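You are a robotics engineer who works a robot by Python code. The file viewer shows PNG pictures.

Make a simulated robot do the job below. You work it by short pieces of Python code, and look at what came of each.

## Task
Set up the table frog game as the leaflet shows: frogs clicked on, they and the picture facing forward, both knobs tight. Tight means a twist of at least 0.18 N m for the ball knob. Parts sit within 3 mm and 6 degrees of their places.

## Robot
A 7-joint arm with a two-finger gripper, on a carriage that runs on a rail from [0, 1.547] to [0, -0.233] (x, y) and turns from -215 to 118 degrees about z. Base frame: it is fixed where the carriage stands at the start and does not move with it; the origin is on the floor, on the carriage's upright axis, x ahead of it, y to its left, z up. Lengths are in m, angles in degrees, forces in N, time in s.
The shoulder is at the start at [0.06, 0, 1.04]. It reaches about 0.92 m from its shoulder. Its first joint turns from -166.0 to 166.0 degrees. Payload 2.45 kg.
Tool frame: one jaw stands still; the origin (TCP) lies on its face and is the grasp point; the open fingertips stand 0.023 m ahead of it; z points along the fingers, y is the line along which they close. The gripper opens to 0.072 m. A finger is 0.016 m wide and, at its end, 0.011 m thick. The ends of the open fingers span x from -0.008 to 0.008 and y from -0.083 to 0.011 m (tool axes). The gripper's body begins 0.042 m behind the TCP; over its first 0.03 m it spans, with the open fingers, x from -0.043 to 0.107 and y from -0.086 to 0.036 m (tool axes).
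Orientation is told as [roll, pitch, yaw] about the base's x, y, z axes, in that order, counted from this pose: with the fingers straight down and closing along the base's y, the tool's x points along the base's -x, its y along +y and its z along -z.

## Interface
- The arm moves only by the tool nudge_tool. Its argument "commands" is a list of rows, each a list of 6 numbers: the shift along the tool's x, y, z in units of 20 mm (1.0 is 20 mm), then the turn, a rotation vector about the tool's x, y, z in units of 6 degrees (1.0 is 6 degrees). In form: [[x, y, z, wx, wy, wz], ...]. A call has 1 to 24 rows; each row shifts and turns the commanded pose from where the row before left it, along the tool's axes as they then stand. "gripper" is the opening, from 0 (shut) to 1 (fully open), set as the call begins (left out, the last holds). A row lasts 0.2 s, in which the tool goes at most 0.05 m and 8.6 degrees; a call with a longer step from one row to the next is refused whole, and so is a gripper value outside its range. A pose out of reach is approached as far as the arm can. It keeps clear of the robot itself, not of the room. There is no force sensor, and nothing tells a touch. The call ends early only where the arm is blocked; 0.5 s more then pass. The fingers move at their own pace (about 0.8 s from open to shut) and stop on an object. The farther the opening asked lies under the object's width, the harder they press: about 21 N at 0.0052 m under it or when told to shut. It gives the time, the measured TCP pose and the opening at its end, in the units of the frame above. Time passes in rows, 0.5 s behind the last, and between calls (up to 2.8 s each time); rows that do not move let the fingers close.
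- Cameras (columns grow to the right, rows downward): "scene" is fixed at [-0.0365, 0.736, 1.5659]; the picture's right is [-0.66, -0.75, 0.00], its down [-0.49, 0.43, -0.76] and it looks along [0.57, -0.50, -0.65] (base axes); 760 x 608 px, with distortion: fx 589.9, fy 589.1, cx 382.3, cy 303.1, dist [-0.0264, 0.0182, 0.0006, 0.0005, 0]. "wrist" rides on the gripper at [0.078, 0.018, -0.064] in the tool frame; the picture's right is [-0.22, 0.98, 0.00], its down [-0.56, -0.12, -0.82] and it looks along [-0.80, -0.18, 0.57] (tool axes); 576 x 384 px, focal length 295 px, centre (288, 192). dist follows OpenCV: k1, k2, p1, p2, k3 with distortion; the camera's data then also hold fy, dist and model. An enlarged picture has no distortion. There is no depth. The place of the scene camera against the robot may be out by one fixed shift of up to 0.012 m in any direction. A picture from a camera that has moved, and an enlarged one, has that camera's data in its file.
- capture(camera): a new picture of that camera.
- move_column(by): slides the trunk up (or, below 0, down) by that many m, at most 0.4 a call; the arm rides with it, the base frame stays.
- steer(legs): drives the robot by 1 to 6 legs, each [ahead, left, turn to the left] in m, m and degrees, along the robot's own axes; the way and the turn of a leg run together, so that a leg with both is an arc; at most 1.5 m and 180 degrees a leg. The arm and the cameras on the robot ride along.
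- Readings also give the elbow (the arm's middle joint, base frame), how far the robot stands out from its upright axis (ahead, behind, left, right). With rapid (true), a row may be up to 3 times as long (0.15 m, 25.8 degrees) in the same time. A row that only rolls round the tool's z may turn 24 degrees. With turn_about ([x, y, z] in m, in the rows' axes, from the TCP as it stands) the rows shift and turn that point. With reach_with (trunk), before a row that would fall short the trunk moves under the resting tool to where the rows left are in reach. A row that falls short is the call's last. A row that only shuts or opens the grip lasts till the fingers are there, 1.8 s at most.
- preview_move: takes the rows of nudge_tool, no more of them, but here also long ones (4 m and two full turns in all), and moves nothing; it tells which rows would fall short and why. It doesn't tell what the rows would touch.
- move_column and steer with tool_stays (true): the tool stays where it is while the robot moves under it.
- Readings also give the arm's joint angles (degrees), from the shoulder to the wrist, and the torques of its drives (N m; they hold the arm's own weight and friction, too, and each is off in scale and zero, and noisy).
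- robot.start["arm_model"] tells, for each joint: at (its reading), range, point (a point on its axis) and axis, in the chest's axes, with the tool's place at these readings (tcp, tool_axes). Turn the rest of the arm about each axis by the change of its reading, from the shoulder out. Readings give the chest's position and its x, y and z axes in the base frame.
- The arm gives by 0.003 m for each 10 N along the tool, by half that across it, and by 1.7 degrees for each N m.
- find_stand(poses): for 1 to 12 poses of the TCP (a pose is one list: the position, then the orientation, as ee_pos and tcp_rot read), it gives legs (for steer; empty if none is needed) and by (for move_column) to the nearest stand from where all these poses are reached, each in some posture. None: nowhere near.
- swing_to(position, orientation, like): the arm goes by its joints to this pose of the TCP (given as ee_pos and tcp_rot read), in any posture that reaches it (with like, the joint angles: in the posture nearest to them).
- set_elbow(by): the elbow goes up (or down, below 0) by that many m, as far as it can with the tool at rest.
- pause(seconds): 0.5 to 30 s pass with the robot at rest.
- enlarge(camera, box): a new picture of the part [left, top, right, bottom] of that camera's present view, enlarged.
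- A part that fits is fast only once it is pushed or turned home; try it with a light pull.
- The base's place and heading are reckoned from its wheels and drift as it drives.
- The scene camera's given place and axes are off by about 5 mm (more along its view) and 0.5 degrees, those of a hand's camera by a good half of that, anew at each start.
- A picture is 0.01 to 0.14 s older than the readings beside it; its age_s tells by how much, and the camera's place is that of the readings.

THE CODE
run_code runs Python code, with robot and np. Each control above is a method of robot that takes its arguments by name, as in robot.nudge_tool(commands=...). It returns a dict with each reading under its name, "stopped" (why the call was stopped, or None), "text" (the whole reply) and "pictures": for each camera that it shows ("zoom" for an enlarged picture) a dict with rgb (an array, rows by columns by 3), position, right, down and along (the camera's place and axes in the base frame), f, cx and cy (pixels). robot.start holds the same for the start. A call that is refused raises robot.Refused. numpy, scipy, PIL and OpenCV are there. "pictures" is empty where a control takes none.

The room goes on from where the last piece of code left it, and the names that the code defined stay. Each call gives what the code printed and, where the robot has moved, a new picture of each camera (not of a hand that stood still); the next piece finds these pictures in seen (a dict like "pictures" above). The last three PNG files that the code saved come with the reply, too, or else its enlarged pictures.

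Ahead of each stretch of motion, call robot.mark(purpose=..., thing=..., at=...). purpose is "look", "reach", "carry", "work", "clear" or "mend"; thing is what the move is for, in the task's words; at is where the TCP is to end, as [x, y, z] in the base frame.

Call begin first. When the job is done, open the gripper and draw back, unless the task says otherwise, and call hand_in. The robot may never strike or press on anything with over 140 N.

Request:
begin()

```text
The code runs in /workdir/runs/start0.
clock: 0.0
ee_pos: [0.3506, -0.2905, 1.0976]
tcp_rot: [0.0, 0.1, 0.0]
grip_width: 0.0718
joint angles: [47.4, 11.8, 2.8, 112.2, -18.6, 65.7, -62.1]
joint torques: [-0.73, -12.42, 0.14, -7.08, -0.01, -0.09, -0.09]
elbow: [0.1439, -0.0872, 1.4282]
trunk travel left (down, up): [-0.523, 0.067]
robot x, y, heading: [-0.0002, -0.0012, -0.1]
stands out: [0.413, 0.228, 1.757, 0.443]
chest position: [-0.0005, 0.0002, 1.0403]
chest axes: [[1.0, 0.0, 0.0], [0.0, 1.0, 0.0], [0.0, 0.0, 1.0]]
at 0 s; pictures: scene, wrist
```

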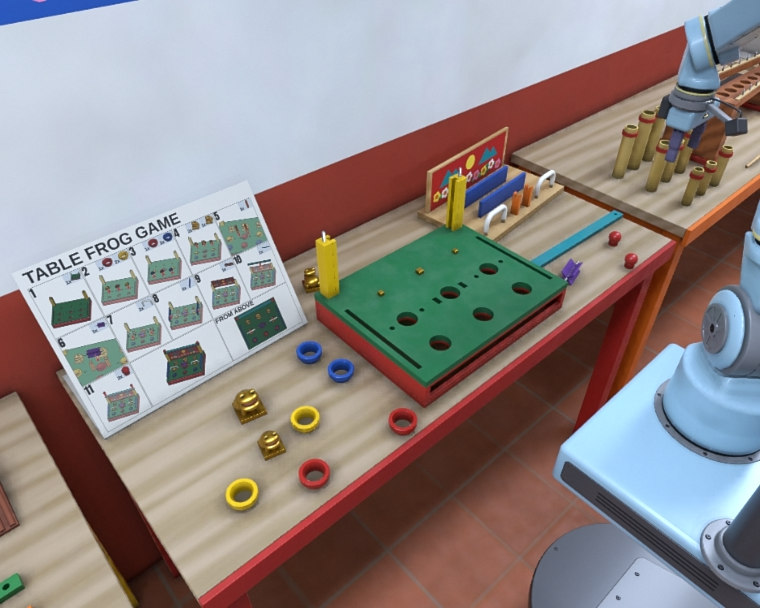

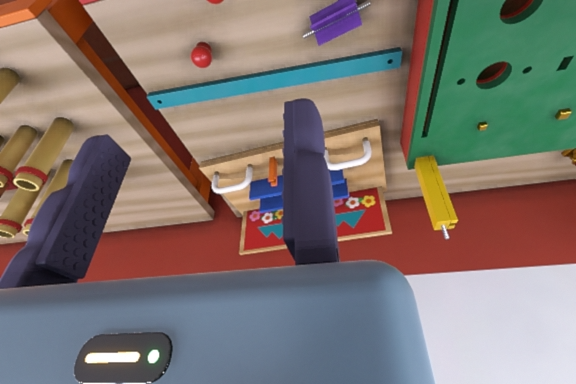

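```python
import json
from PIL import Image
print(robot.start.keys())
print(robot.start['text'])
print(robot.start['arm_model'])
for k,v in robot.start['pictures'].items():
    print(k,{a:(b if a!='rgb' else b.shape) for a,b in v.items()})
def zoom(cam,box,name=None):
    r=robot.enlarge(camera=cam,box=box)
    p=r['pictures']['zoom']
    if name: Image.fromarray(p['rgb']).save(name)
    return p
p=zoom('scene',[10,175,310,440],'a.png'); print({a:(b if a!='rgb' else b.shape) for a,b in p.items()})
p=zoom('scene',[20,250,150,354],'b.png')
p=zoom('scene',[130,200,280,320],'c.png')
```

```text
dict_keys(['stopped', 'text', 'clock', 'ee_pos', 'tcp_rot', 'grip_width', 'joint angles', 'joint torques', 'elbow', 'trunk travel left (down, up)', 'robot x, y, heading', 'stands out', 'chest position', 'chest axes', 'pictures', 'arm_model'])
clock: 0.0
ee_pos: [0.3506, -0.2905, 1.0976]
tcp_rot: [0.0, 0.1, 0.0]
grip_width: 0.0718
joint angles: [47.4, 11.8, 2.8, 112.2, -18.6, 65.7, -62.1]
joint torques: [-0.73, -12.42, 0.14, -7.08, -0.01, -0.09, -0.09]
elbow: [0.1439, -0.0872, 1.4282]
trunk travel left (down, up): [-0.523, 0.067]
robot x, y, heading: [-0.0002, -0.0012, -0.1]
stands out: [0.413, 0.228, 1.757, 0.443]
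chest position: [-0.0005, 0.0002, 1.0403]
chest axes: [[1.0, 0.0, 0.0], [0.0, 1.0, 0.0], [0.0, 0.0, 1.0]]
{'at': [47.39, 11.81, 2.79, 112.21, -18.56, 65.65, -62.14], 'range': [[-164.0, 164.0], [-84.0, 118.0], [-147.0, 147.0], [2.0, 147.0], [-164.0, 164.0], [-164.0, 164.0], [-172.0, 172.0]], 'point': [[0.06, 0.0, -0.1684], [0.06, 0.0, 0.0], [0.0769, -0.0183, 0.1192], [0.1429, -0.0874, 0.3895], [0.2195, -0.1627, 0.3632], [0.3503, -0.2903, 0.24], [0.3503, -0.2903, 0.17]], 'axis': [[0.0, 0.0, -1.0], [0.736, 0.677, 0.0], [0.1385, -0.1506, 0.9788], [0.7028, 0.7113, 0.01], [0.5936, -0.5787, -0.5592], [0.7658, 0.4044, -0.5001], [0.0002, 0.0, -1.0]], 'slides': [False, False, False, False, False, False, False], 'tcp': [0.3504, -0.2903, 0.0584], 'tool_axes': [[-1.0, 0.0004, -0.0002], [0.0004, 1.0, 0.0], [0.0002, 0.0, -1.0]]}
scene {'position': array([-0.0365,  0.736 ,  1.5659]), 'right': array([-0.661 , -0.7504,  0.    ]), 'down': array([-0.4888,  0.4306, -0.7587]), 'along': array([ 0.5693, -0.5015, -0.6514]), 'f': 589.9, 'cx': 382.3, 'cy': 303.1, 'fy': 589.1, 'dist': array([-0.0264,  0.0182,  0.0006,  0.0005,  0.    ]), 'model': 'radial', 'age_s': 0.067, 'rgb': (608, 760, 3)}
wrist {'position': array([ 0.2739, -0.2745,  1.1625]), 'right': array([0.218, 0.976, 0.001]), 'down': array([ 0.5604, -0.1259,  0.8186]), 'along': array([ 0.7991, -0.1779, -0.5744]), 'f': 294.6, 'cx': 288.0, 'cy': 192.0, 'age_s': 0.046, 'rgb': (384, 576, 3)}
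{'position': array([-0.0365,  0.736 ,  1.5659]), 'right': array([-0.661 , -0.7504,  0.    ]), 'down': array([-0.4888,  0.4306, -0.7587]), 'along': array([ 0.5693, -0.5015, -0.6514]), 'f': 1336.9, 'cx': 879.9, 'cy': 293.7, 'age_s': 0.067, 'rgb': (607, 760, 3)}
at 0 s; pictures: a.png, b.png, c.png
```

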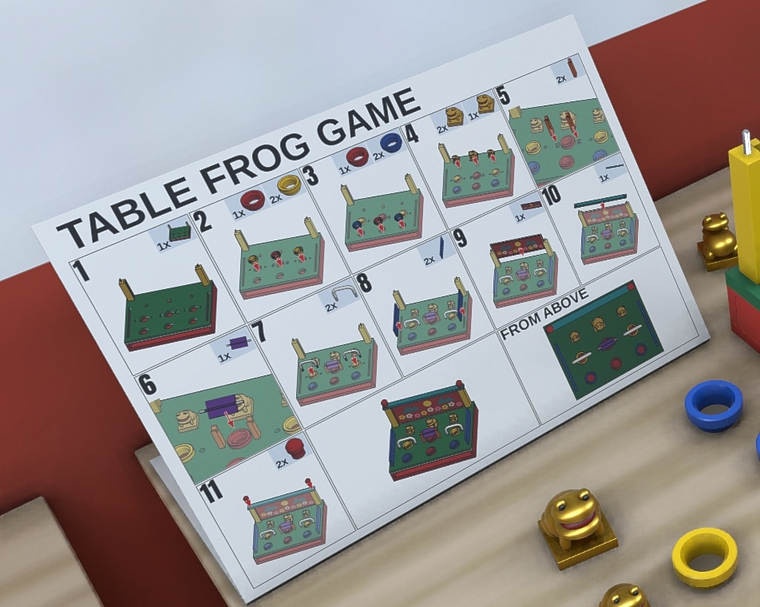

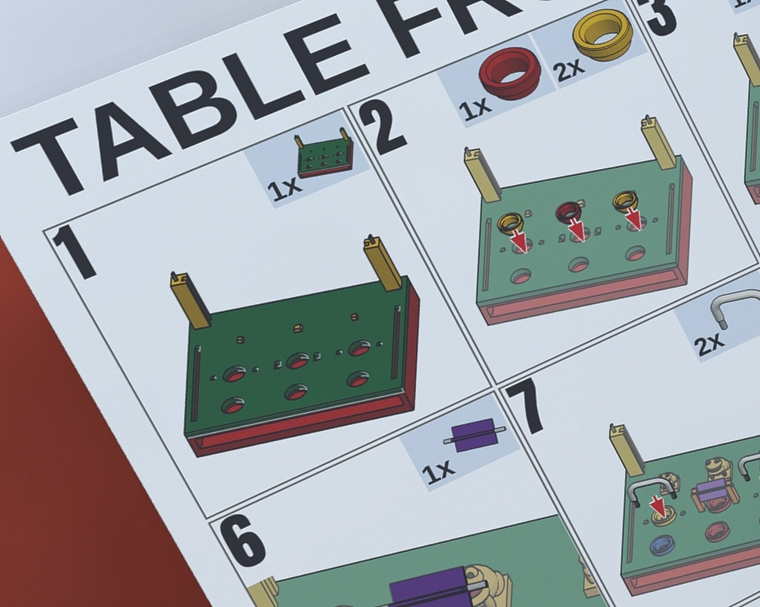

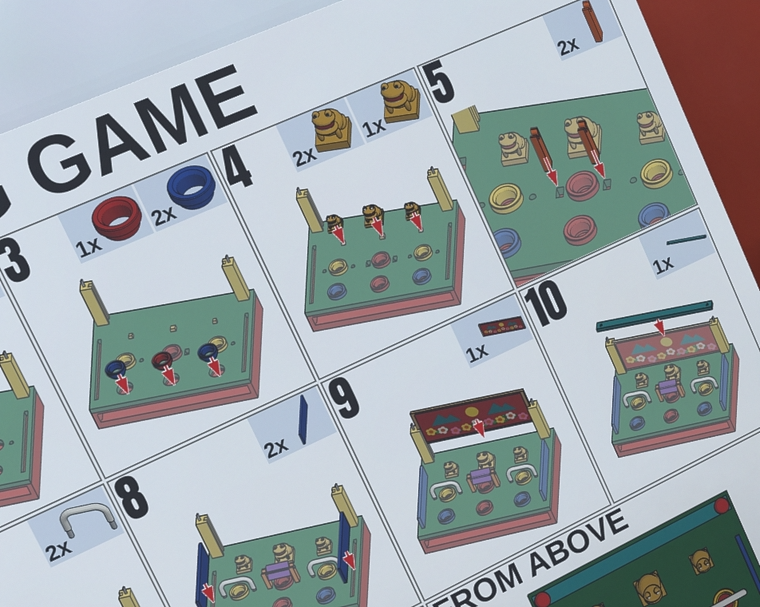

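```python
p=zoom('scene',[50,320,160,408],'a.png')
p=zoom('scene',[145,310,255,398],'b.png')
p=zoom('scene',[200,275,310,363],'c.png')
```

```text
at 0 s; pictures: a.png, b.png, c.png
```

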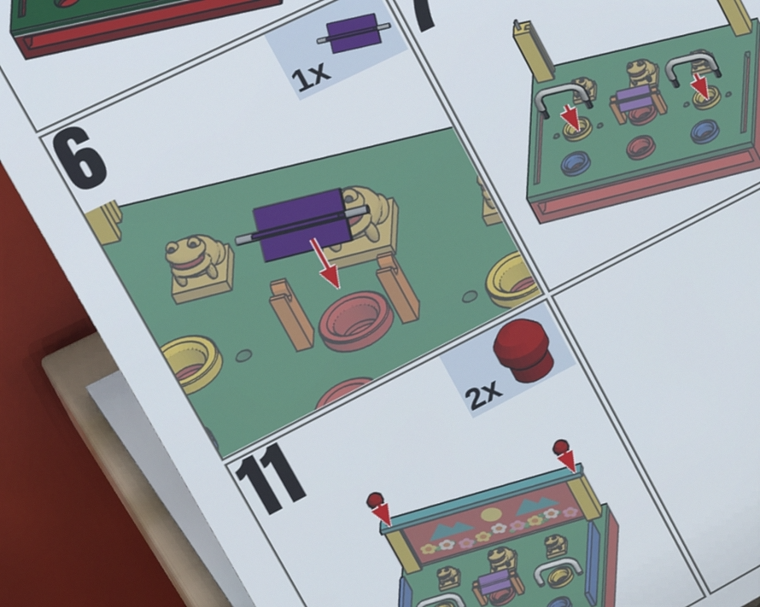

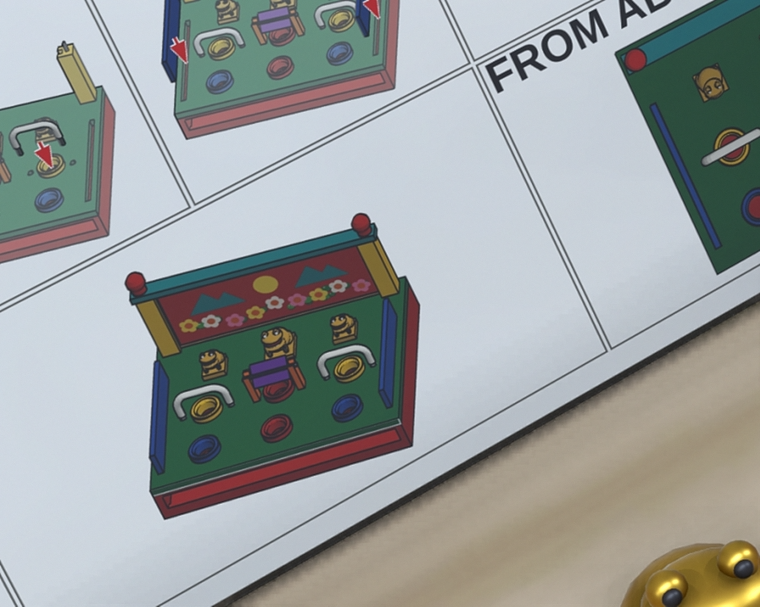

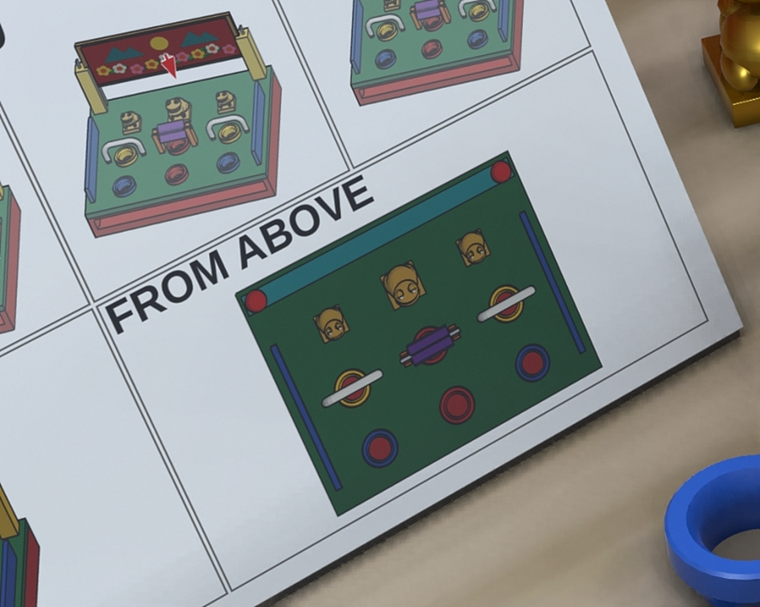

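```python
p=zoom('scene',[110,280,220,368],'a.png')
p=zoom('scene',[185,200,285,280],'b.png')
p=zoom('scene',[75,355,175,435],'c.png')
```

```text
at 0 s; pictures: a.png, b.png, c.png
```

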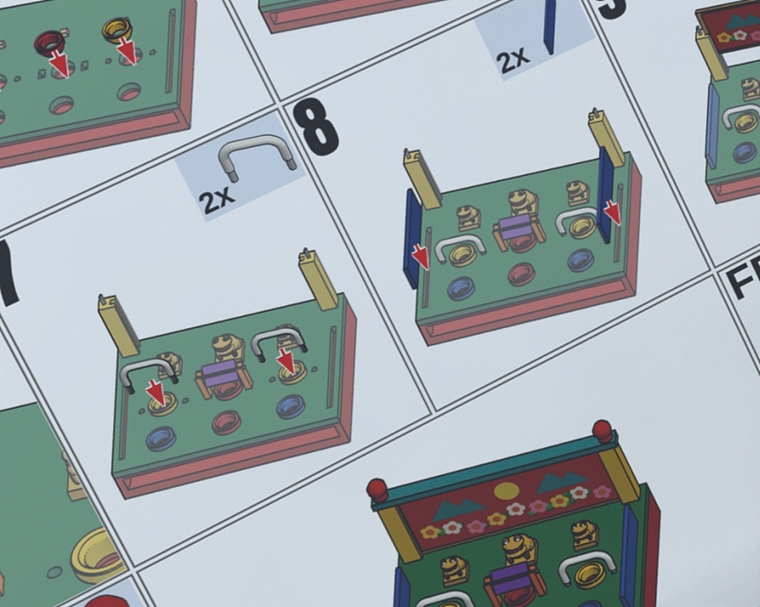

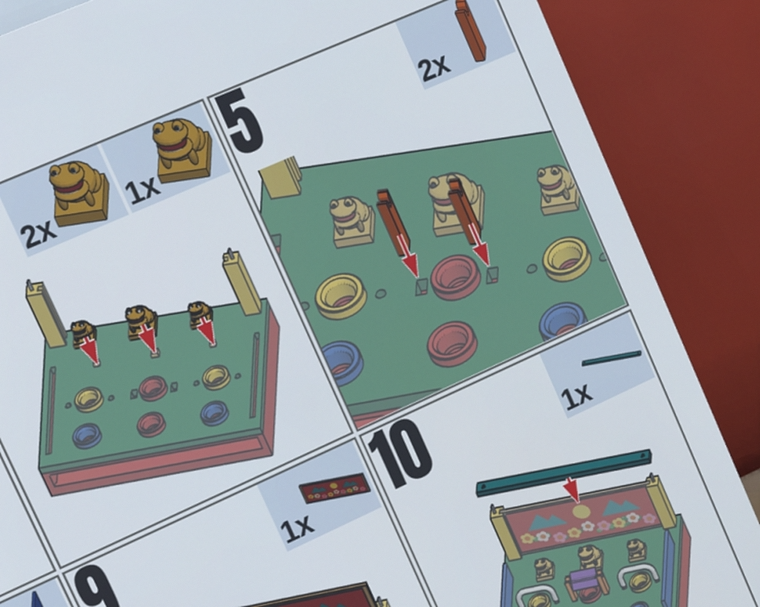

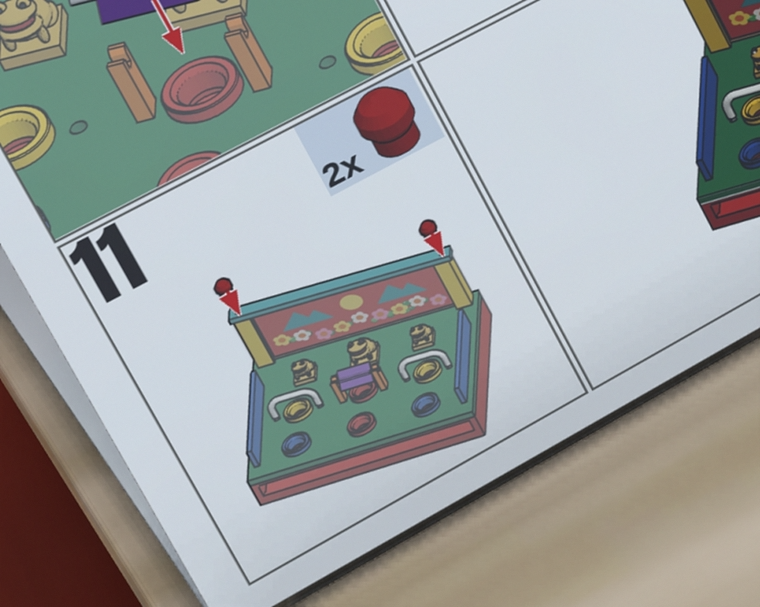

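```python
p=zoom('scene',[410,110,580,246],'a.png')
p=zoom('scene',[300,165,580,410],'b.png')
p=zoom('scene',[210,330,430,520],'c.png')
```

```text
at 0 s; pictures: a.png, b.png, c.png
```

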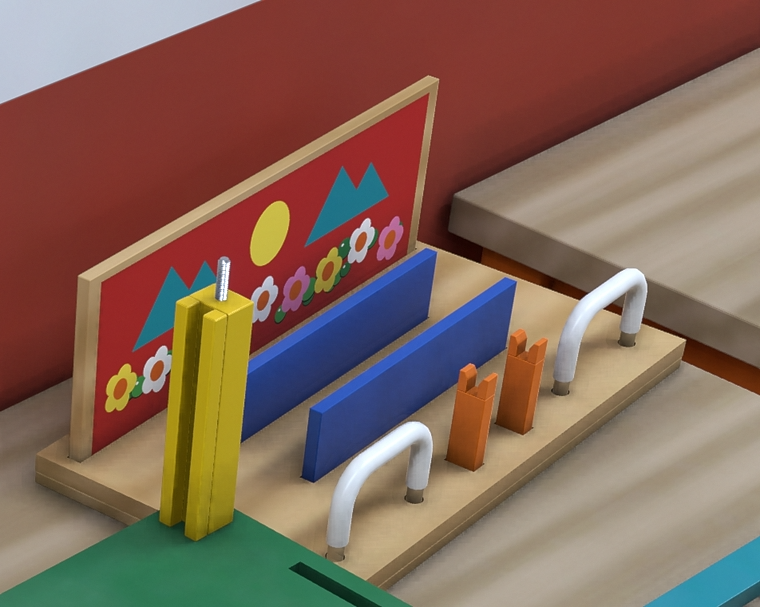

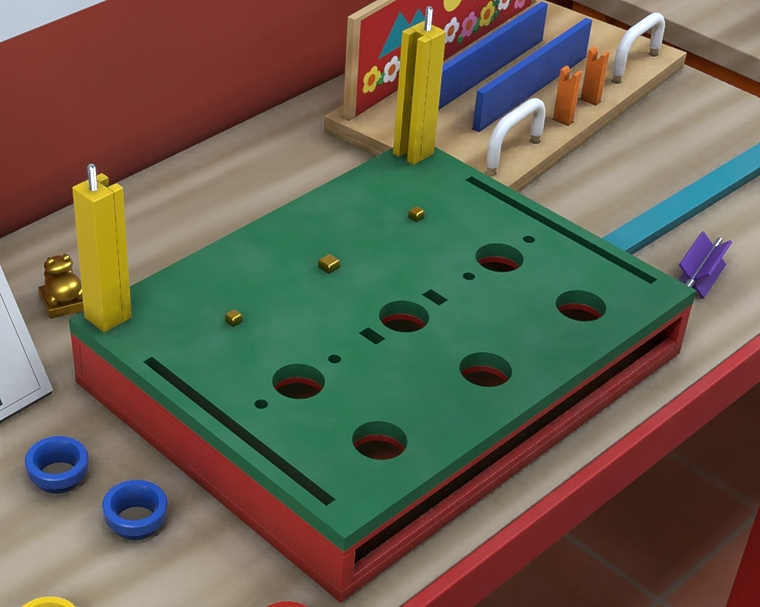

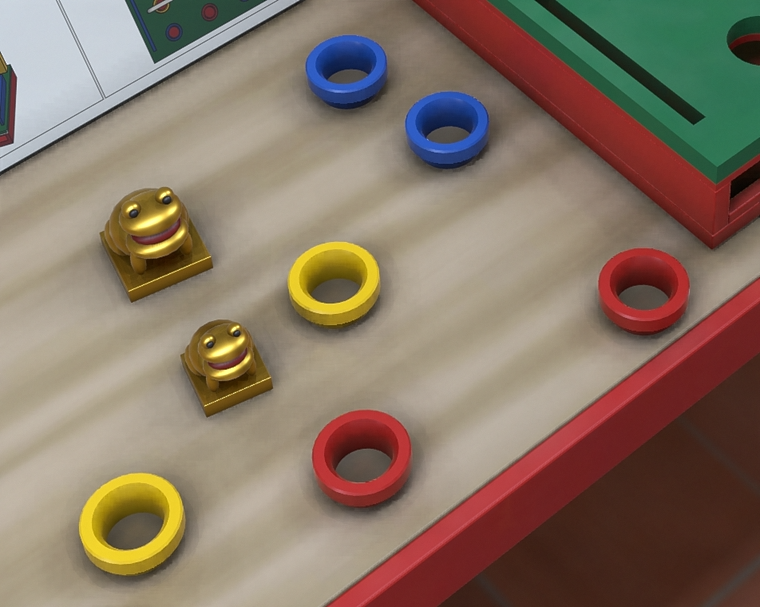

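```python
p=zoom('scene',[545,205,665,301],'a.png')
p=zoom('scene',[280,225,400,321],'b.png')
p=zoom('scene',[360,235,480,331],'c.png')
```

```text
at 0 s; pictures: a.png, b.png, c.png
```

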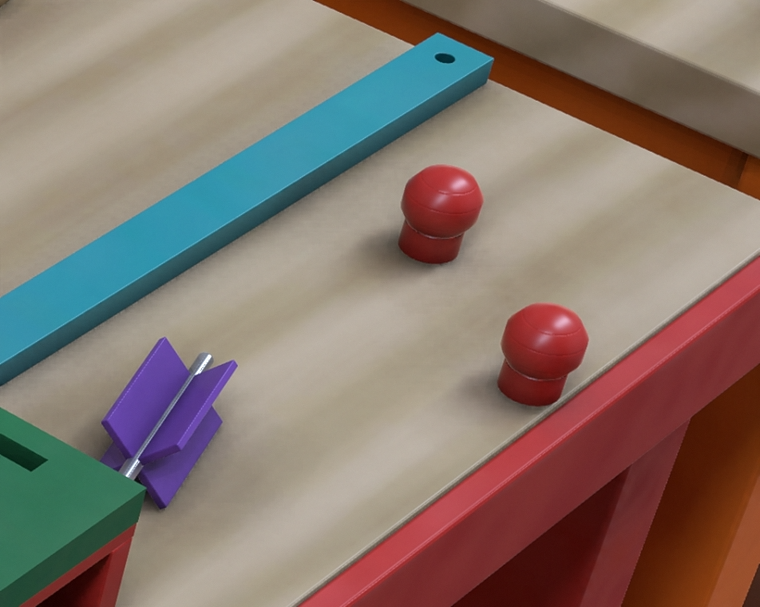

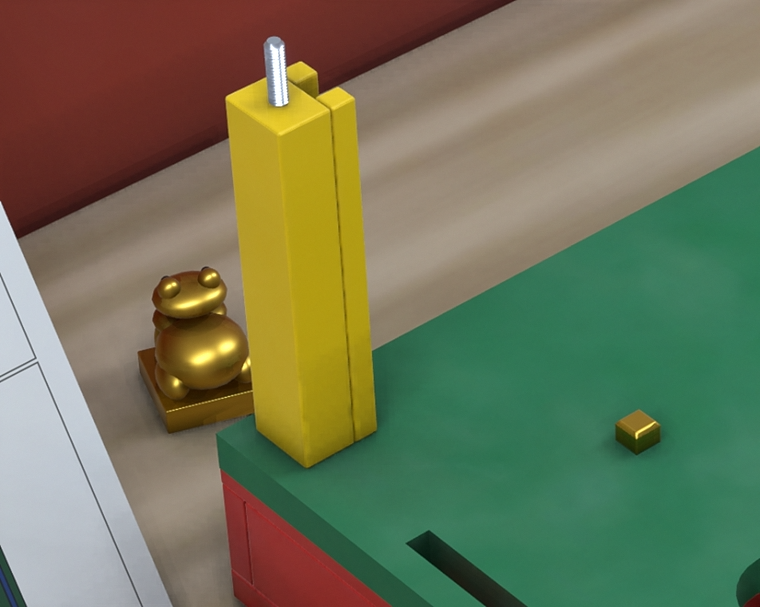

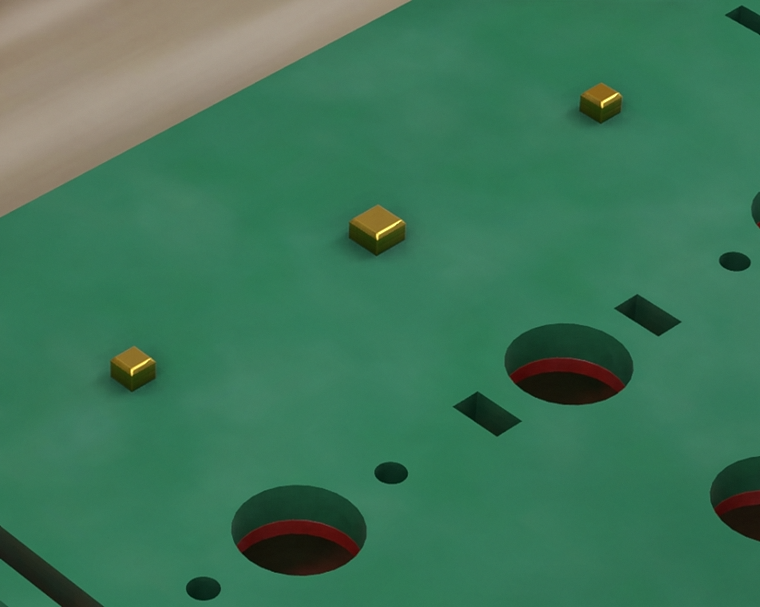

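```python
p=zoom('wrist',[140,0,420,130],'a.png'); print({a:(b if a!='rgb' else b.shape) for a,b in p.items()})
p=zoom('wrist',[190,110,410,260],'b.png')
p=zoom('wrist',[380,0,576,250],'c.png')
```

```text
{'position': array([ 0.2739, -0.2745,  1.1625]), 'right': array([0.218, 0.976, 0.001]), 'down': array([ 0.5604, -0.1259,  0.8186]), 'along': array([ 0.7991, -0.1779, -0.5744]), 'f': 605.9, 'cx': 304.5, 'cy': 395.0, 'age_s': 0.046, 'rgb': (384, 576, 3)}
at 0 s; pictures: a.png, b.png, c.png
```

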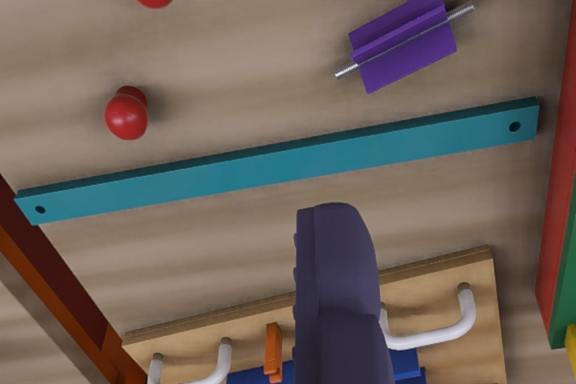

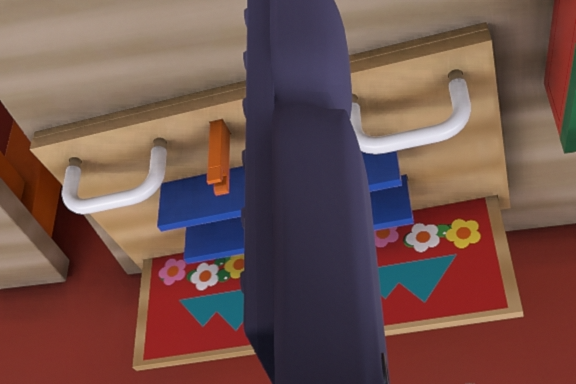

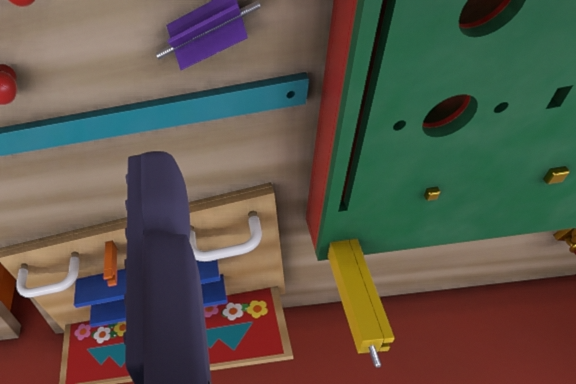

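```python
import cv2
from scipy.spatial.transform import Rotation as Rot
from scipy.optimize import least_squares
np.set_printoptions(precision=4,suppress=True,linewidth=160)
def camR(p):
    M=np.array([p['right'],p['down'],p['along']],float).T
    U,S,Vt=np.linalg.svd(M); return U@Vt
def ray(p,uv):
    u,v=uv
    fy=p.get('fy',p['f'])
    if 'dist' in p and p['dist'] is not None:
        K=np.array([[p['f'],0,p['cx']],[0,fy,p['cy']],[0,0,1]])
        x,y=cv2.undistortPoints(np.array([[[u,v]]],float),K,np.array(p['dist']))[0,0]
    else:
        x=(u-p['cx'])/p['f']; y=(v-p['cy'])/fy
    d=camR(p)@np.array([x,y,1.]); return np.array(p['position'],float),d/np.linalg.norm(d)
def proj(p,X):
    X=np.atleast_2d(X); c=(X-np.array(p['position']))@camR(p)
    x=c[:,0]/c[:,2]; y=c[:,1]/c[:,2]
    if 'dist' in p and p['dist'] is not None:
        k1,k2,p1,p2,k3=p['dist']; r2=x*x+y*y; g=1+k1*r2+k2*r2**2+k3*r2**3
        x,y=x*g+2*p1*x*y+p2*(r2+2*x*x), y*g+p1*(r2+2*y*y)+2*p2*x*y
    o=np.stack([p['f']*x+p['cx'],p.get('fy',p['f'])*y+p['cy']],1)
    return o if len(o)>1 else o[0]
def onz(p,uv,z):
    o,d=ray(p,uv); return o+d*(z-o[2])/d[2]
def tri(obs):
    A=np.zeros((3,3));b=np.zeros(3);rs=[]
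    for p,uv in obs:
        o,d=ray(p,uv); M=np.eye(3)-np.outer(d,d); A+=M;b+=M@o;rs.append((o,M))
    X=np.linalg.solve(A,b); return X,[round(float(np.linalg.norm(M@(X-o))),4) for o,M in rs]
S1=zoom('scene',[545,205,665,301]);S2=zoom('scene',[410,110,580,246]);S3=zoom('scene',[360,235,480,331]);S4=zoom('scene',[300,165,580,410]);S5=zoom('scene',[210,330,430,520]);S6=zoom('scene',[280,225,400,321])
W1=zoom('wrist',[140,0,420,130]);W2=zoom('wrist',[190,110,410,260]);W3=zoom('wrist',[380,0,576,250])
print('barhole',tri([(S1,(444.5,58)),(W1,(40,209))]))
print('stud',tri([(S2,(224,260)),(W3,(378,363))]))
print('pegR',tri([(S3,(601,95)),(W3,(433,195))]))
print('pegM',tri([(S3,(377,220)),(W3,(557,176))]))
print('hole',tri([(S3,(735,261)),(W3,(501,107))]))
print('hole',tri([(S4,(529,239)),(W3,(399.5,125))]))
print('knob',tri([(S1,(442,201)),(W1,(126,118))]))
print('axle',tri([(S1,(207,357)),(W1,(337,75))]))
print('rackcorner',tri([(S2,(686,340)),(W2,(30,149))]))
print('pic top R',tri([(S2,(438,79)),(W2,(134,368))]))
print('pic top L',tri([(S2,(90,281)),(W2,(521,315))]))
Image.fromarray(S4['rgb']).save('a.png')
```

```text
barhole (array([ 0.5262, -0.5414,  0.773 ]), [0.0013, 0.0013])
stud (array([ 0.702 , -0.1337,  0.9713]), [0.0014, 0.0014])
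pegR (array([ 0.631 , -0.0585,  0.8339]), [0.0001, 0.0001])
pegM (array([0.6313, 0.0463, 0.8335]), [0.0003, 0.0003])
hole (array([ 0.5454, -0.0306,  0.8281]), [0.0004, 0.0004])
hole (array([ 0.5453, -0.1066,  0.8285]), [0.0002, 0.0002])
knob (array([ 0.4662, -0.438 ,  0.7822]), [0.0004, 0.0004])
axle (array([ 0.4717, -0.2972,  0.7759]), [0.0001, 0.0001])
rackcorner (array([ 0.6901, -0.5534,  0.7771]), [0.0016, 0.0016])
pic top R (array([ 0.8778, -0.5242,  0.888 ]), [0.0016, 0.0016])
pic top L (array([ 0.8406, -0.1876,  0.8881]), [0.0009, 0.0009])
at 0 s; pictures: a.png
```

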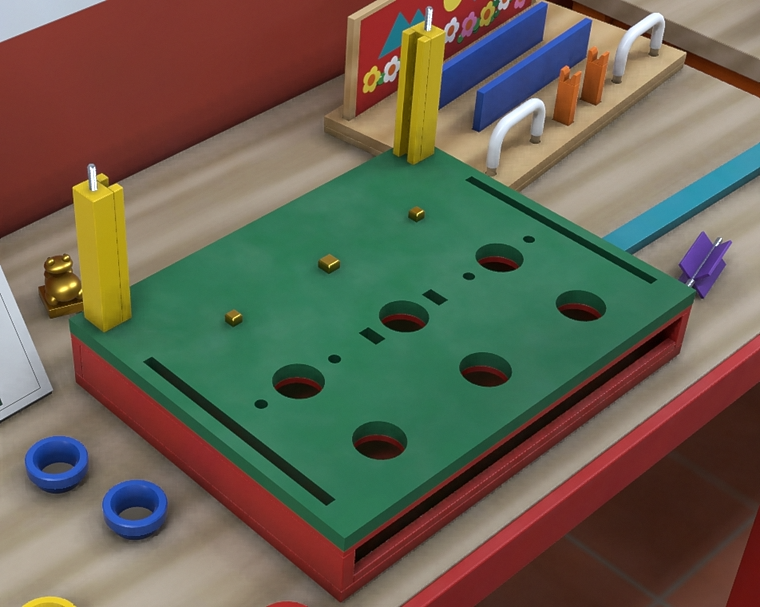

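```python
def ortho(p,x0,x1,y0,y1,z,res=0.0005,grid=0.05):
    # image: up = +x, left = +y
    xs=np.arange(x1,x0,-res); ys=np.arange(y1,y0,-res)
    X,Y=np.meshgrid(xs,ys,indexing='ij')
    uv=proj(p,np.stack([X.ravel(),Y.ravel(),np.full(X.size,z)],1)).reshape(X.shape+(2,)).astype(np.float32)
    im=cv2.remap(np.ascontiguousarray(p['rgb']),uv[...,0],uv[...,1],cv2.INTER_CUBIC)
    if grid:
        ov=im.copy()
        for x in np.arange(np.ceil(x0/grid)*grid,x1,grid):
            r=int(round((x1-x)/res)); cv2.line(ov,(0,r),(im.shape[1],r),(255,255,255),1); cv2.putText(ov,'%.3f'%x,(2,r-2),0,0.4,(255,255,255),1)
        for y in np.arange(np.ceil(y0/grid)*grid,y1,grid):
            c=int(round((y1-y)/res)); cv2.line(ov,(c,0),(c,im.shape[0]),(255,255,255),1); cv2.putText(ov,'%.3f'%y,(c+2,12),0,0.4,(255,255,255),1)
        im=cv2.addWeighted(im,0.45,ov,0.55,0)
    return im
def save(im,n): Image.fromarray(im).save(n)
save(ortho(S4,0.38,0.76,-0.2,0.29,0.828,0.0005),'a.png')
SA=zoom('scene',[60,110,700,608])
save(ortho(SA,0.3,0.98,-0.62,0.8,0.76,0.0012,0.1),'b.png')
for n,uv in dict(c_near=(344,541),c_left=(70,318),c_right=(695,291),c_far=(418,135)).items(): print(n,onz(S4,uv,0.828))
print(onz(S4,(342,599),0.76), onz(S4,(342,599),0.765))
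```

```text
c_near [0.4069 0.2497 0.828 ]
c_left [0.7182 0.2481 0.828 ]
c_right [ 0.4103 -0.1534  0.828 ]
c_far [ 0.7196 -0.1553  0.828 ]
[0.41  0.244 0.76 ] [0.4072 0.2471 0.765 ]
at 0 s; pictures: a.png, b.png
```

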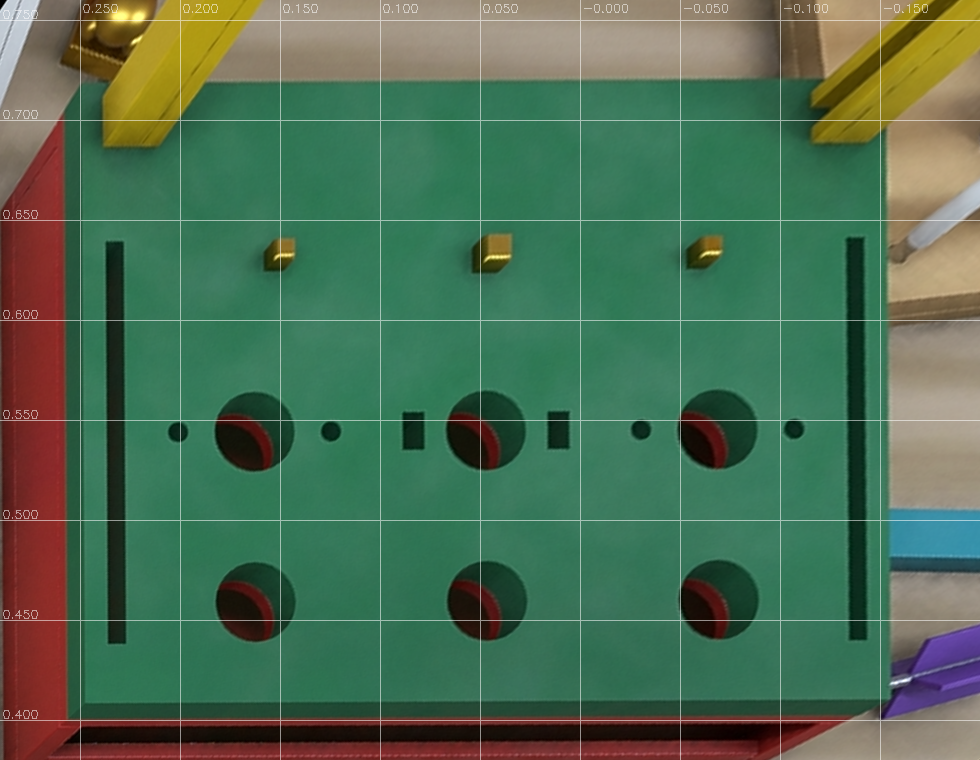

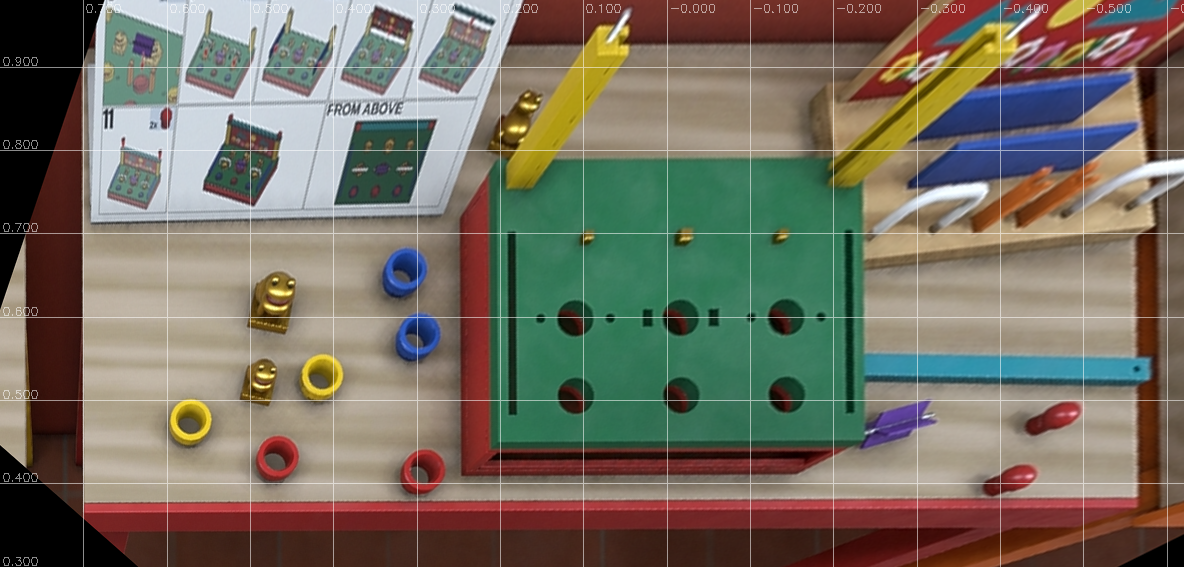

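```python
tests={'pic':[0.858,-0.355,0.875,0,0,96],'pic2':[0.858,-0.355,0.875,0,0,-84],'pic3':[0.858,-0.355,0.875,0,-25,0],'frog':[0.80,0.21,0.80,0,0,0],'yellow':[0.465,0.575,0.79,0,0,0],'blue':[0.79,-0.36,0.82,0,0,96],'blue2':[0.76,-0.36,0.82,0,0,96],'knobL':[0.70,0.228,0.99,0,0,0]}
for k,v in tests.items():
    try:
        r=robot.find_stand(poses=[v]); print(k,r['text'])
    except Exception as e: print(k,e)
S7=zoom('scene',[410,120,530,216],'a.png')
S8=zoom('scene',[455,155,575,251],'b.png')
W4=zoom('wrist',[0,90,360,330],'c.png')
```

```text
pic legs: None
by: None
pic2 legs: None
by: None
pic3 legs: None
by: None
frog legs: None
by: None
yellow legs: [[0.0, 0.1502, 0.0]]
by: 0.0
blue legs: None
by: None
blue2 legs: None
by: None
knobL legs: [[0.0, 0.15, 0.0]]
by: 0.0
at 0 s; pictures: scene, wrist, a.png, b.png, c.png
```

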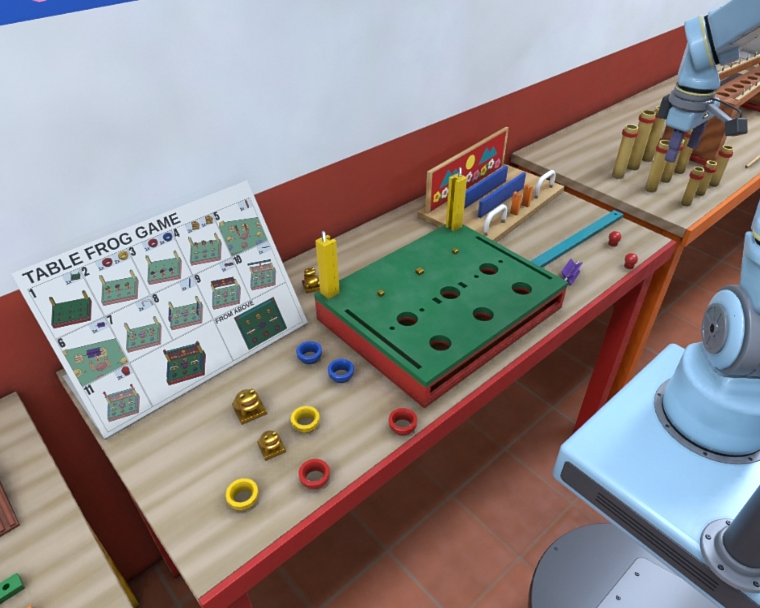

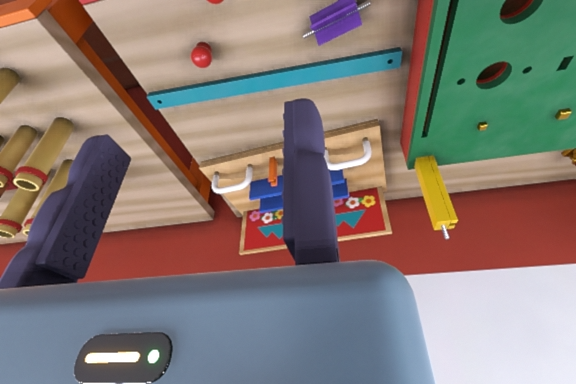

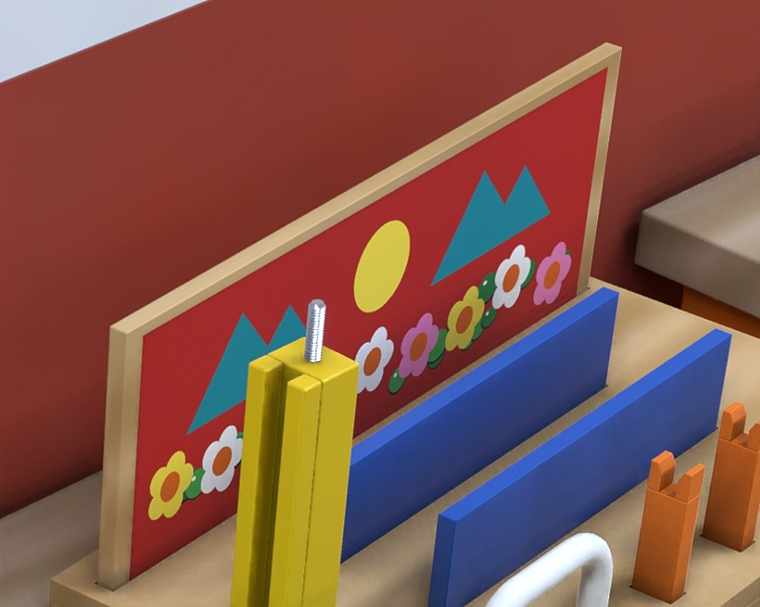

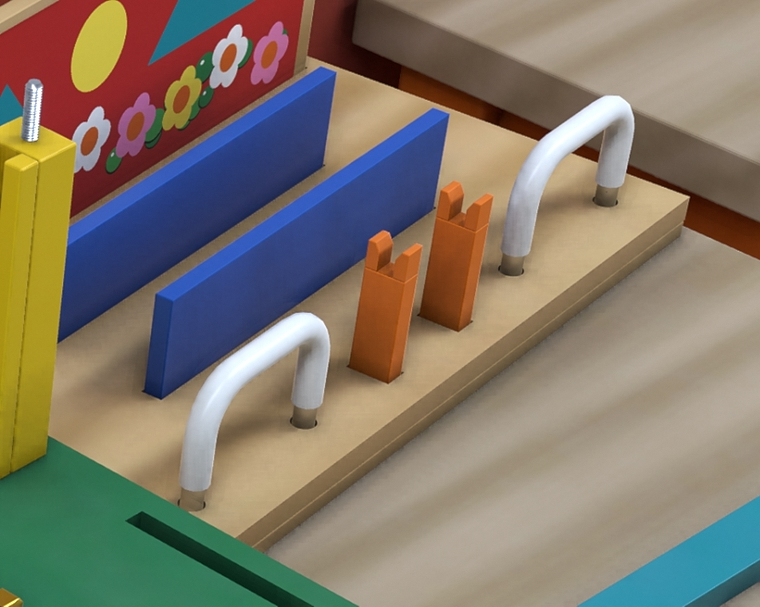

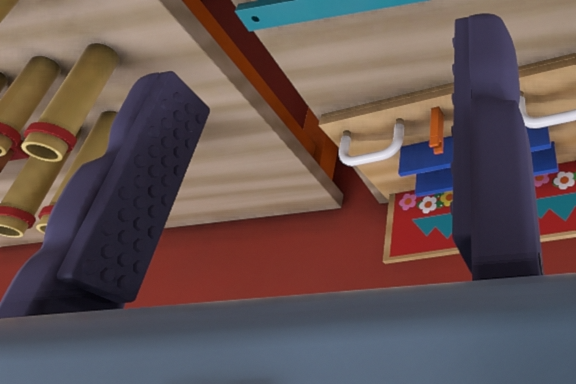

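```python
R0=np.diag([-1.,1.,-1.])
def rpy2R(r): return Rot.from_euler('xyz',r,degrees=True).as_matrix()@R0
def R2rpy(R): return Rot.from_matrix(R@R0.T).as_euler('xyz',degrees=True)
st=robot.start
Rt=rpy2R(st['tcp_rot']); pt=np.array(st['ee_pos'])
w=st['pictures']['wrist']
print('cam in tool',Rt.T@(w['position']-pt)); print(Rt.T@camR(w))
def totool(p,Rt,pt):
    q=dict(p); q['position']=Rt.T@(np.array(p['position'])-pt)
    for k in('right','down','along'): q[k]=Rt.T@np.array(p[k])
    return q
def onplane(p,uv,n,c):
    o,d=ray(p,uv); n=np.array(n,float); return o+d*(c-n@o)/(n@d)
T4=totool(W4,Rt,pt)
for uv,x in [((175,72),.008),((210,110),-.008),((135,300),-.008),((60,275),.008),((455,20),.008),((453,235),.008),((490,14),.008),((470,275),-.008)]:
    print(uv,onplane(T4,uv,[1,0,0],x))
am=st['arm_model']
Q0=np.array(am['at']);PT=np.array(am['point']);AX=np.array(am['axis']);AX/=np.linalg.norm(AX,axis=1)[:,None]
RNG=np.array(am['range']);TCP0=np.array(am['tcp']);TA0=np.array(am['tool_axes']).T
def fk(q,allp=False):
    R=np.eye(3);t=np.zeros(3);ps=[];axs=[]
    for i in range(7):
        ps.append(R@PT[i]+t);axs.append(R@AX[i])
        Ri=Rot.from_rotvec(AX[i]*np.radians(q[i]-Q0[i])).as_matrix()
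        t=t+R@(PT[i]-Ri@PT[i]);R=R@Ri
    if allp: return R@TCP0+t,R@TA0,np.array(ps),np.array(axs)
    return R@TCP0+t,R@TA0
p,R,ps,axs=fk(np.zeros(7),True);print(p,R,ps,axs,sep='\n')
for q4 in (2,5,8,10,12,15,20,25,30,40):
    p,R,ps,axs=fk([0,0,0,q4,0,0,0],True);print(q4,np.linalg.norm(ps[5]-ps[1]))
```

```text
cam in tool [ 0.0768  0.016  -0.0648]
[[-0.218  -0.559  -0.8   ]
 [ 0.976  -0.126  -0.1779]
 [-0.0013 -0.8196  0.573 ]]
(175, 72) [ 0.008  -0.0756  0.0253]
(210, 110) [-0.008  -0.0773  0.0262]
(135, 300) [-0.008  -0.0769 -0.0297]
(60, 275) [ 0.008  -0.0796 -0.0298]
(455, 20) [ 0.008  -0.0006  0.0254]
(453, 235) [ 0.008  -0.0006 -0.0298]
(490, 14) [0.008  0.0076 0.0252]
(470, 275) [-0.008  -0.0011 -0.0305]
[ 0.0598 -0.0001  0.9116]
[[ 1. -0. -0.]
 [ 0.  1. -0.]
 [ 0.  0.  1.]]
[[ 0.06    0.     -0.1684]
 [ 0.06    0.      0.    ]
 [ 0.06    0.      0.1218]
 [ 0.0982 -0.      0.4059]
 [ 0.06   -0.      0.5097]
 [ 0.0599 -0.0001  0.73  ]
 [ 0.0599 -0.0001  0.8   ]]
[[ 0.      0.     -1.    ]
 [ 0.      1.      0.    ]
 [-0.0001 -0.      1.    ]
 [-0.0001  1.      0.    ]
 [-0.0001 -0.0001  1.    ]
 [ 0.      0.8659  0.5003]
 [-0.     -0.      1.    ]]
2 0.731268546244631
5 0.7326951242371217
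8 0.7336257584625611
10 0.733970315813409
12 0.7340940436588205
15 0.733865513698052
20 0.7323809247500584
25 0.7295194797134841
30 0.7252868298169138
40 0.7127440811334057
at 0 s; pictures: none, as the robot has not moved
```

```python
from scipy.ndimage import map_coordinates, gaussian_filter, gaussian_filter1d
import pickle
def prep(p):
    if '_f' not in p:
        p['_f']=np.stack([gaussian_filter(p['rgb'][...,c].astype(np.float32),0.7) for c in range(3)],-1)
    return p['_f']
def P2(p,X): return np.atleast_2d(proj(p,X))
def search(p,uv,n,rng,thr=3.0,prior=True):
    im=prep(p);H,W=im.shape[:2]
    s=np.arange(-rng-2,rng+2.01,0.5)
    U=uv[:,0,None]+n[:,0,None]*s-0.5;V=uv[:,1,None]+n[:,1,None]*s-0.5
    ok=(U.min(1)>1)&(U.max(1)<W-2)&(V.min(1)>1)&(V.max(1)<H-2)
    pr=0
    for o in(-1.5,0,1.5):
        pr=pr+np.stack([map_coordinates(im[...,c],[V+o*n[:,0,None],U-o*n[:,1,None]],order=1,mode='nearest') for c in range(3)],-1)/3
    g=np.linalg.norm(gaussian_filter1d(pr,1.2,axis=1,order=1),axis=2)*2
    gw=g*(np.exp(-0.5*(s/(rng*0.9))**2) if prior else 1)
    gw[:,:4]=0;gw[:,-4:]=0
    pk=np.zeros_like(g,bool);pk[:,1:-1]=(g[:,1:-1]>=g[:,:-2])&(g[:,1:-1]>=g[:,2:])
    gw=gw*pk
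    k=np.clip(gw.argmax(1),1,len(s)-2);i=np.arange(len(k))
    a,b,c=g[i,k-1],g[i,k],g[i,k+1]
    d=0.5*(a-c)/np.minimum(a-2*b+c,-1e-6)
    off=s[k]+0.5*np.clip(d,-1,1)
    return off,ok&(b>thr)&(gw.max(1)>0)
def circ(c,r,n=48,a0=0,a1=360,R=None):
    a=np.radians(np.linspace(a0,a1,n,endpoint=False)+(a1-a0)/n/2)
    X=np.stack([np.cos(a),np.sin(a),0*a],1)*r;T=np.stack([-np.sin(a),np.cos(a),0*a],1)
    if R is not None: X=X@R.T;T=T@R.T
    return np.hstack([X+np.array(c),T])
def seg(a,b,n=10,m=0.08):
    a=np.array(a,float);b=np.array(b,float);t=np.linspace(m,1-m,n)[:,None];d=(b-a)/np.linalg.norm(b-a)
    return np.hstack([a+(b-a)*t,np.tile(d,(n,1))])
def rect(c,dx,dy,nx=6,ny=6,m=0.15):
    c=np.array(c,float);k=[c+[sx*dx/2,sy*dy/2,0] for sx,sy in((1,1),(-1,1),(-1,-1),(1,-1))]
    return np.vstack([seg(k[i],k[(i+1)%4],nx if i%2==0 else ny,m) for i in range(4)])
def xf(E,R,t): return np.hstack([E[:,:3]@R.T+t,E[:,3:]@R.T])
def Rz(d): return Rot.from_euler('z',d,degrees=True).as_matrix()
def Rv(v): return Rot.from_rotvec(np.radians(v)).as_matrix()
def pn(p,E):
    uv=P2(p,E[:,:3]);t=P2(p,E[:,:3]+1e-4*E[:,3:])-uv;t/=np.linalg.norm(t,axis=1)[:,None]+1e-12
    return uv,np.stack([-t[:,1],t[:,0]],1)
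def efit(fun,x0,rngs=(10,5,3,2),prior=None,thr=3.0,verbose=True,xs=None):
    """fun(x)-> list of (pic, edges[, maskfun])"""
    x=np.array(x0,float)
    for rng in rngs:
        obs=[]
        for it in fun(x):
            p,E=it[:2]
            uv,n=pn(p,E);off,ok=search(p,uv,n,rng,thr)
            ok&=((E[:,:3]-p['position'])@np.array(p['along']))>0.01
            if len(it)>2 and it[2] is not None: ok&=it[2](p,uv,E)
            obs.append((uv+n*off[:,None],n,ok))
        def res(x):
            r=[]
            for it,(f,n,ok) in zip(fun(x),obs):
                if ok.any(): r.append(((P2(it[0],it[1][ok,:3])-f[ok])*n[ok]).sum(1))
            r=np.concatenate(r)
            fs=max(0.5,rng/5); r=np.sign(r)*fs*np.sqrt(np.log1p((r/fs)**2))
            return r if prior is None else np.concatenate([r,prior(x)])
        s=least_squares(res,x,x_scale='jac' if xs is None else xs,diff_step=None,max_nfev=30);x=s.x
    n=sum(o[2].sum() for o in obs)
    try: sd=np.sqrt(np.diag(np.linalg.inv(s.jac.T@s.jac)))*max(np.sqrt(np.mean(s.fun[:n]**2)),0.3)
    except Exception: sd=x*np.nan
    if verbose: print('n',n,'rms %.2f'%np.sqrt(np.mean(s.fun[:n]**2)))
    efit.sd=sd;efit.obs=obs
    return x
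def overlay(p,E,name=None,col=(255,0,255),im=None,sc=1):
    im=np.ascontiguousarray(p['rgb']).copy() if im is None else im
    if sc!=1 and im.shape[0]==p['rgb'].shape[0]: im=cv2.resize(im,None,fx=sc,fy=sc,interpolation=cv2.INTER_CUBIC)
    E=np.atleast_2d(E);E=E[((E[:,:3]-p['position'])@np.array(p['along']))>0.01]
    if len(E):
      for u,v in P2(p,E[:,:3]):
        if abs(u)<5000 and abs(v)<5000: cv2.circle(im,(int(round((u*sc-0.5)*16)),int(round((v*sc-0.5)*16))),14,col,-1,cv2.LINE_AA,4)
    if name: save(im,name)
    return im
def zat(cam,X,half=None,base=None,name=None):
    """enlarge about a base-frame point (uses the given camera data)"""
    b=base if base is not None else (robot.start['pictures']['scene'] if cam=='scene' else robot.capture(camera='wrist')['pictures']['wrist'])
    u,v=proj(b,np.array(X,float));H,W=b['rgb'].shape[:2]
    hw=half or W/12; hh=hw*H/W
    u=np.clip(u,hw,W-hw);v=np.clip(v,hh,H-hh)
    return zoom(cam,[int(round(u-hw)),int(round(v-hh)),int(round(u+hw)),int(round(v+hh))],name)
# full 6x tiling of the table in the scene camera, kept as the untouched state
TILES0=[]
for v in range(120,560,90):
    for u in range(200,680,115):
        TILES0.append(zoom('scene',[u,v,u+126,v+100]))
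print(len(TILES0),TILES0[0]['f'],TILES0[0]['rgb'].shape)
WT0=[zoom('wrist',[u,v,u+192,v+128]) for u in (0,192,384) for v in (0,128)]
Z1=zat('scene',[0.52,0.42,0.78],name='a.png');Z2=zat('scene',[0.46,0.52,0.78],name='b.png');Z3=zat('scene',[0.60,0.33,0.78],name='c.png')
```

```text
Traceback (most recent call last):
  File "code11", line 89, in <module>
    TILES0.append(zoom('scene',[u,v,u+126,v+100]))
                  ~~~~^^^^^^^^^^^^^^^^^^^^^^^^^^^
  File "code1", line 9, in zoom
    r=robot.enlarge(camera=cam,box=box)
Refused: 786 is not a number from 0 to 760
at 0 s; pictures: 043_zoom.png, 044_zoom.png, 045_zoom.png
```

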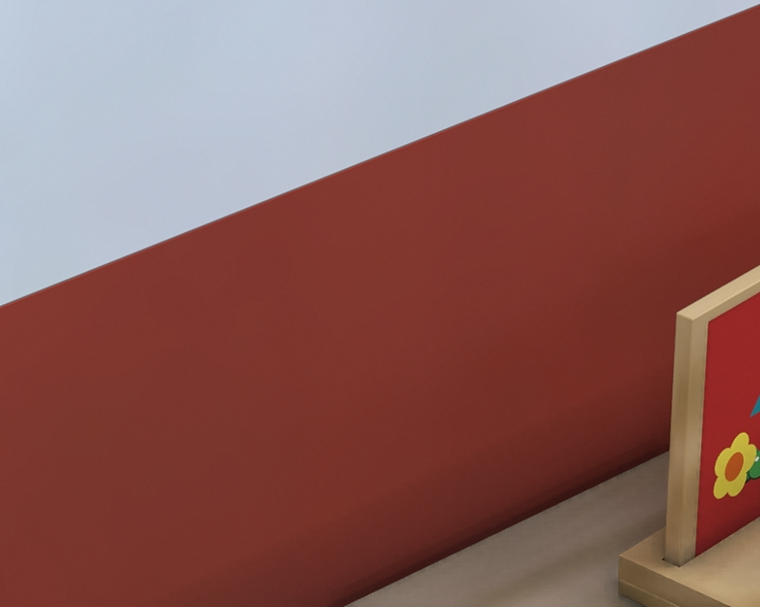

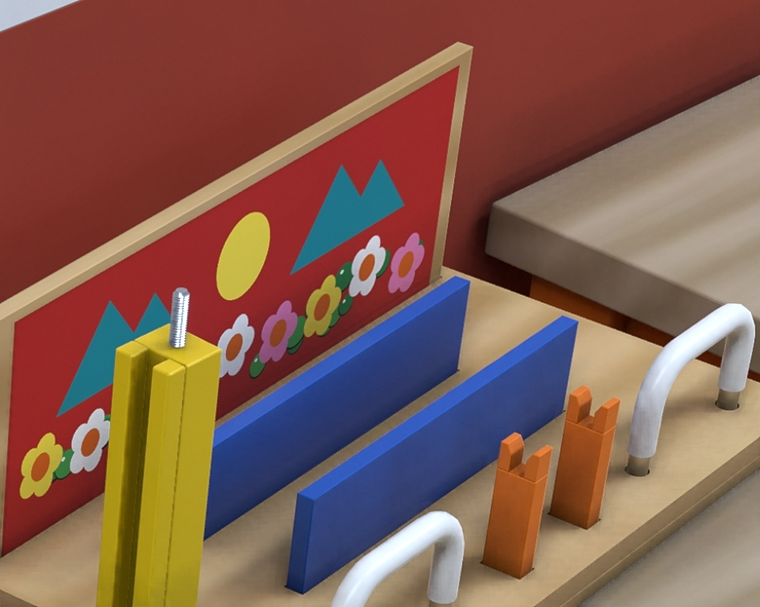

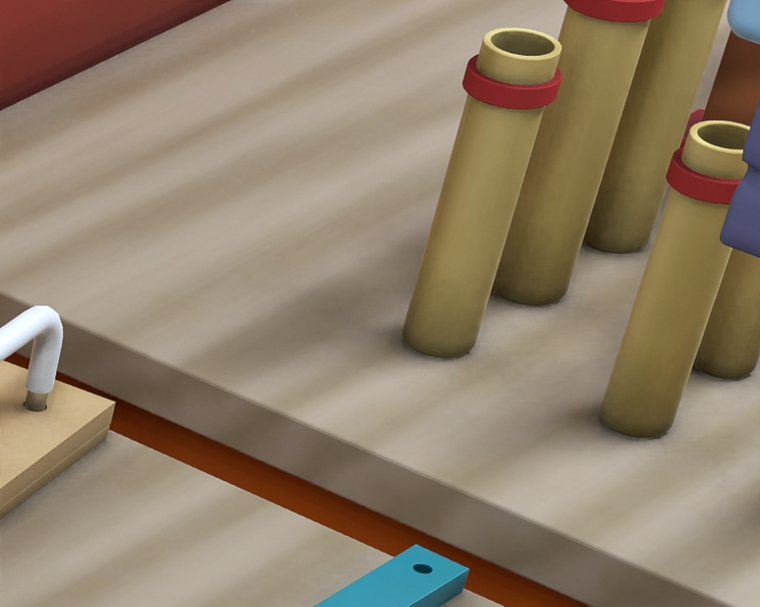

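```python
TILES0=[]
for v,us in [(120,(400,510)),(205,(290,400,510,600)),(290,(280,390,500)),(375,(215,325,430)),(440,(215,300))]:
    for u in us:
        TILES0.append(zoom('scene',[u,v,u+126,v+100]))
print(len(TILES0),TILES0[0]['f'],TILES0[0]['rgb'].shape)
WT0=[zoom('wrist',[u,v,u+192,v+128]) for u in (0,192,384) for v in (0,128)]
SG0=zat('scene',[0.35,-0.32,1.11],name='a.png')
Z1=zat('scene',[0.54,0.44,0.78],name='b.png');Z3=zat('scene',[0.60,0.33,0.78],name='c.png')
Z2=zat('scene',[0.46,0.52,0.78])
```

```text
14 3543.8 (607, 760, 3)
at 0 s; pictures: a.png, b.png, c.png
```

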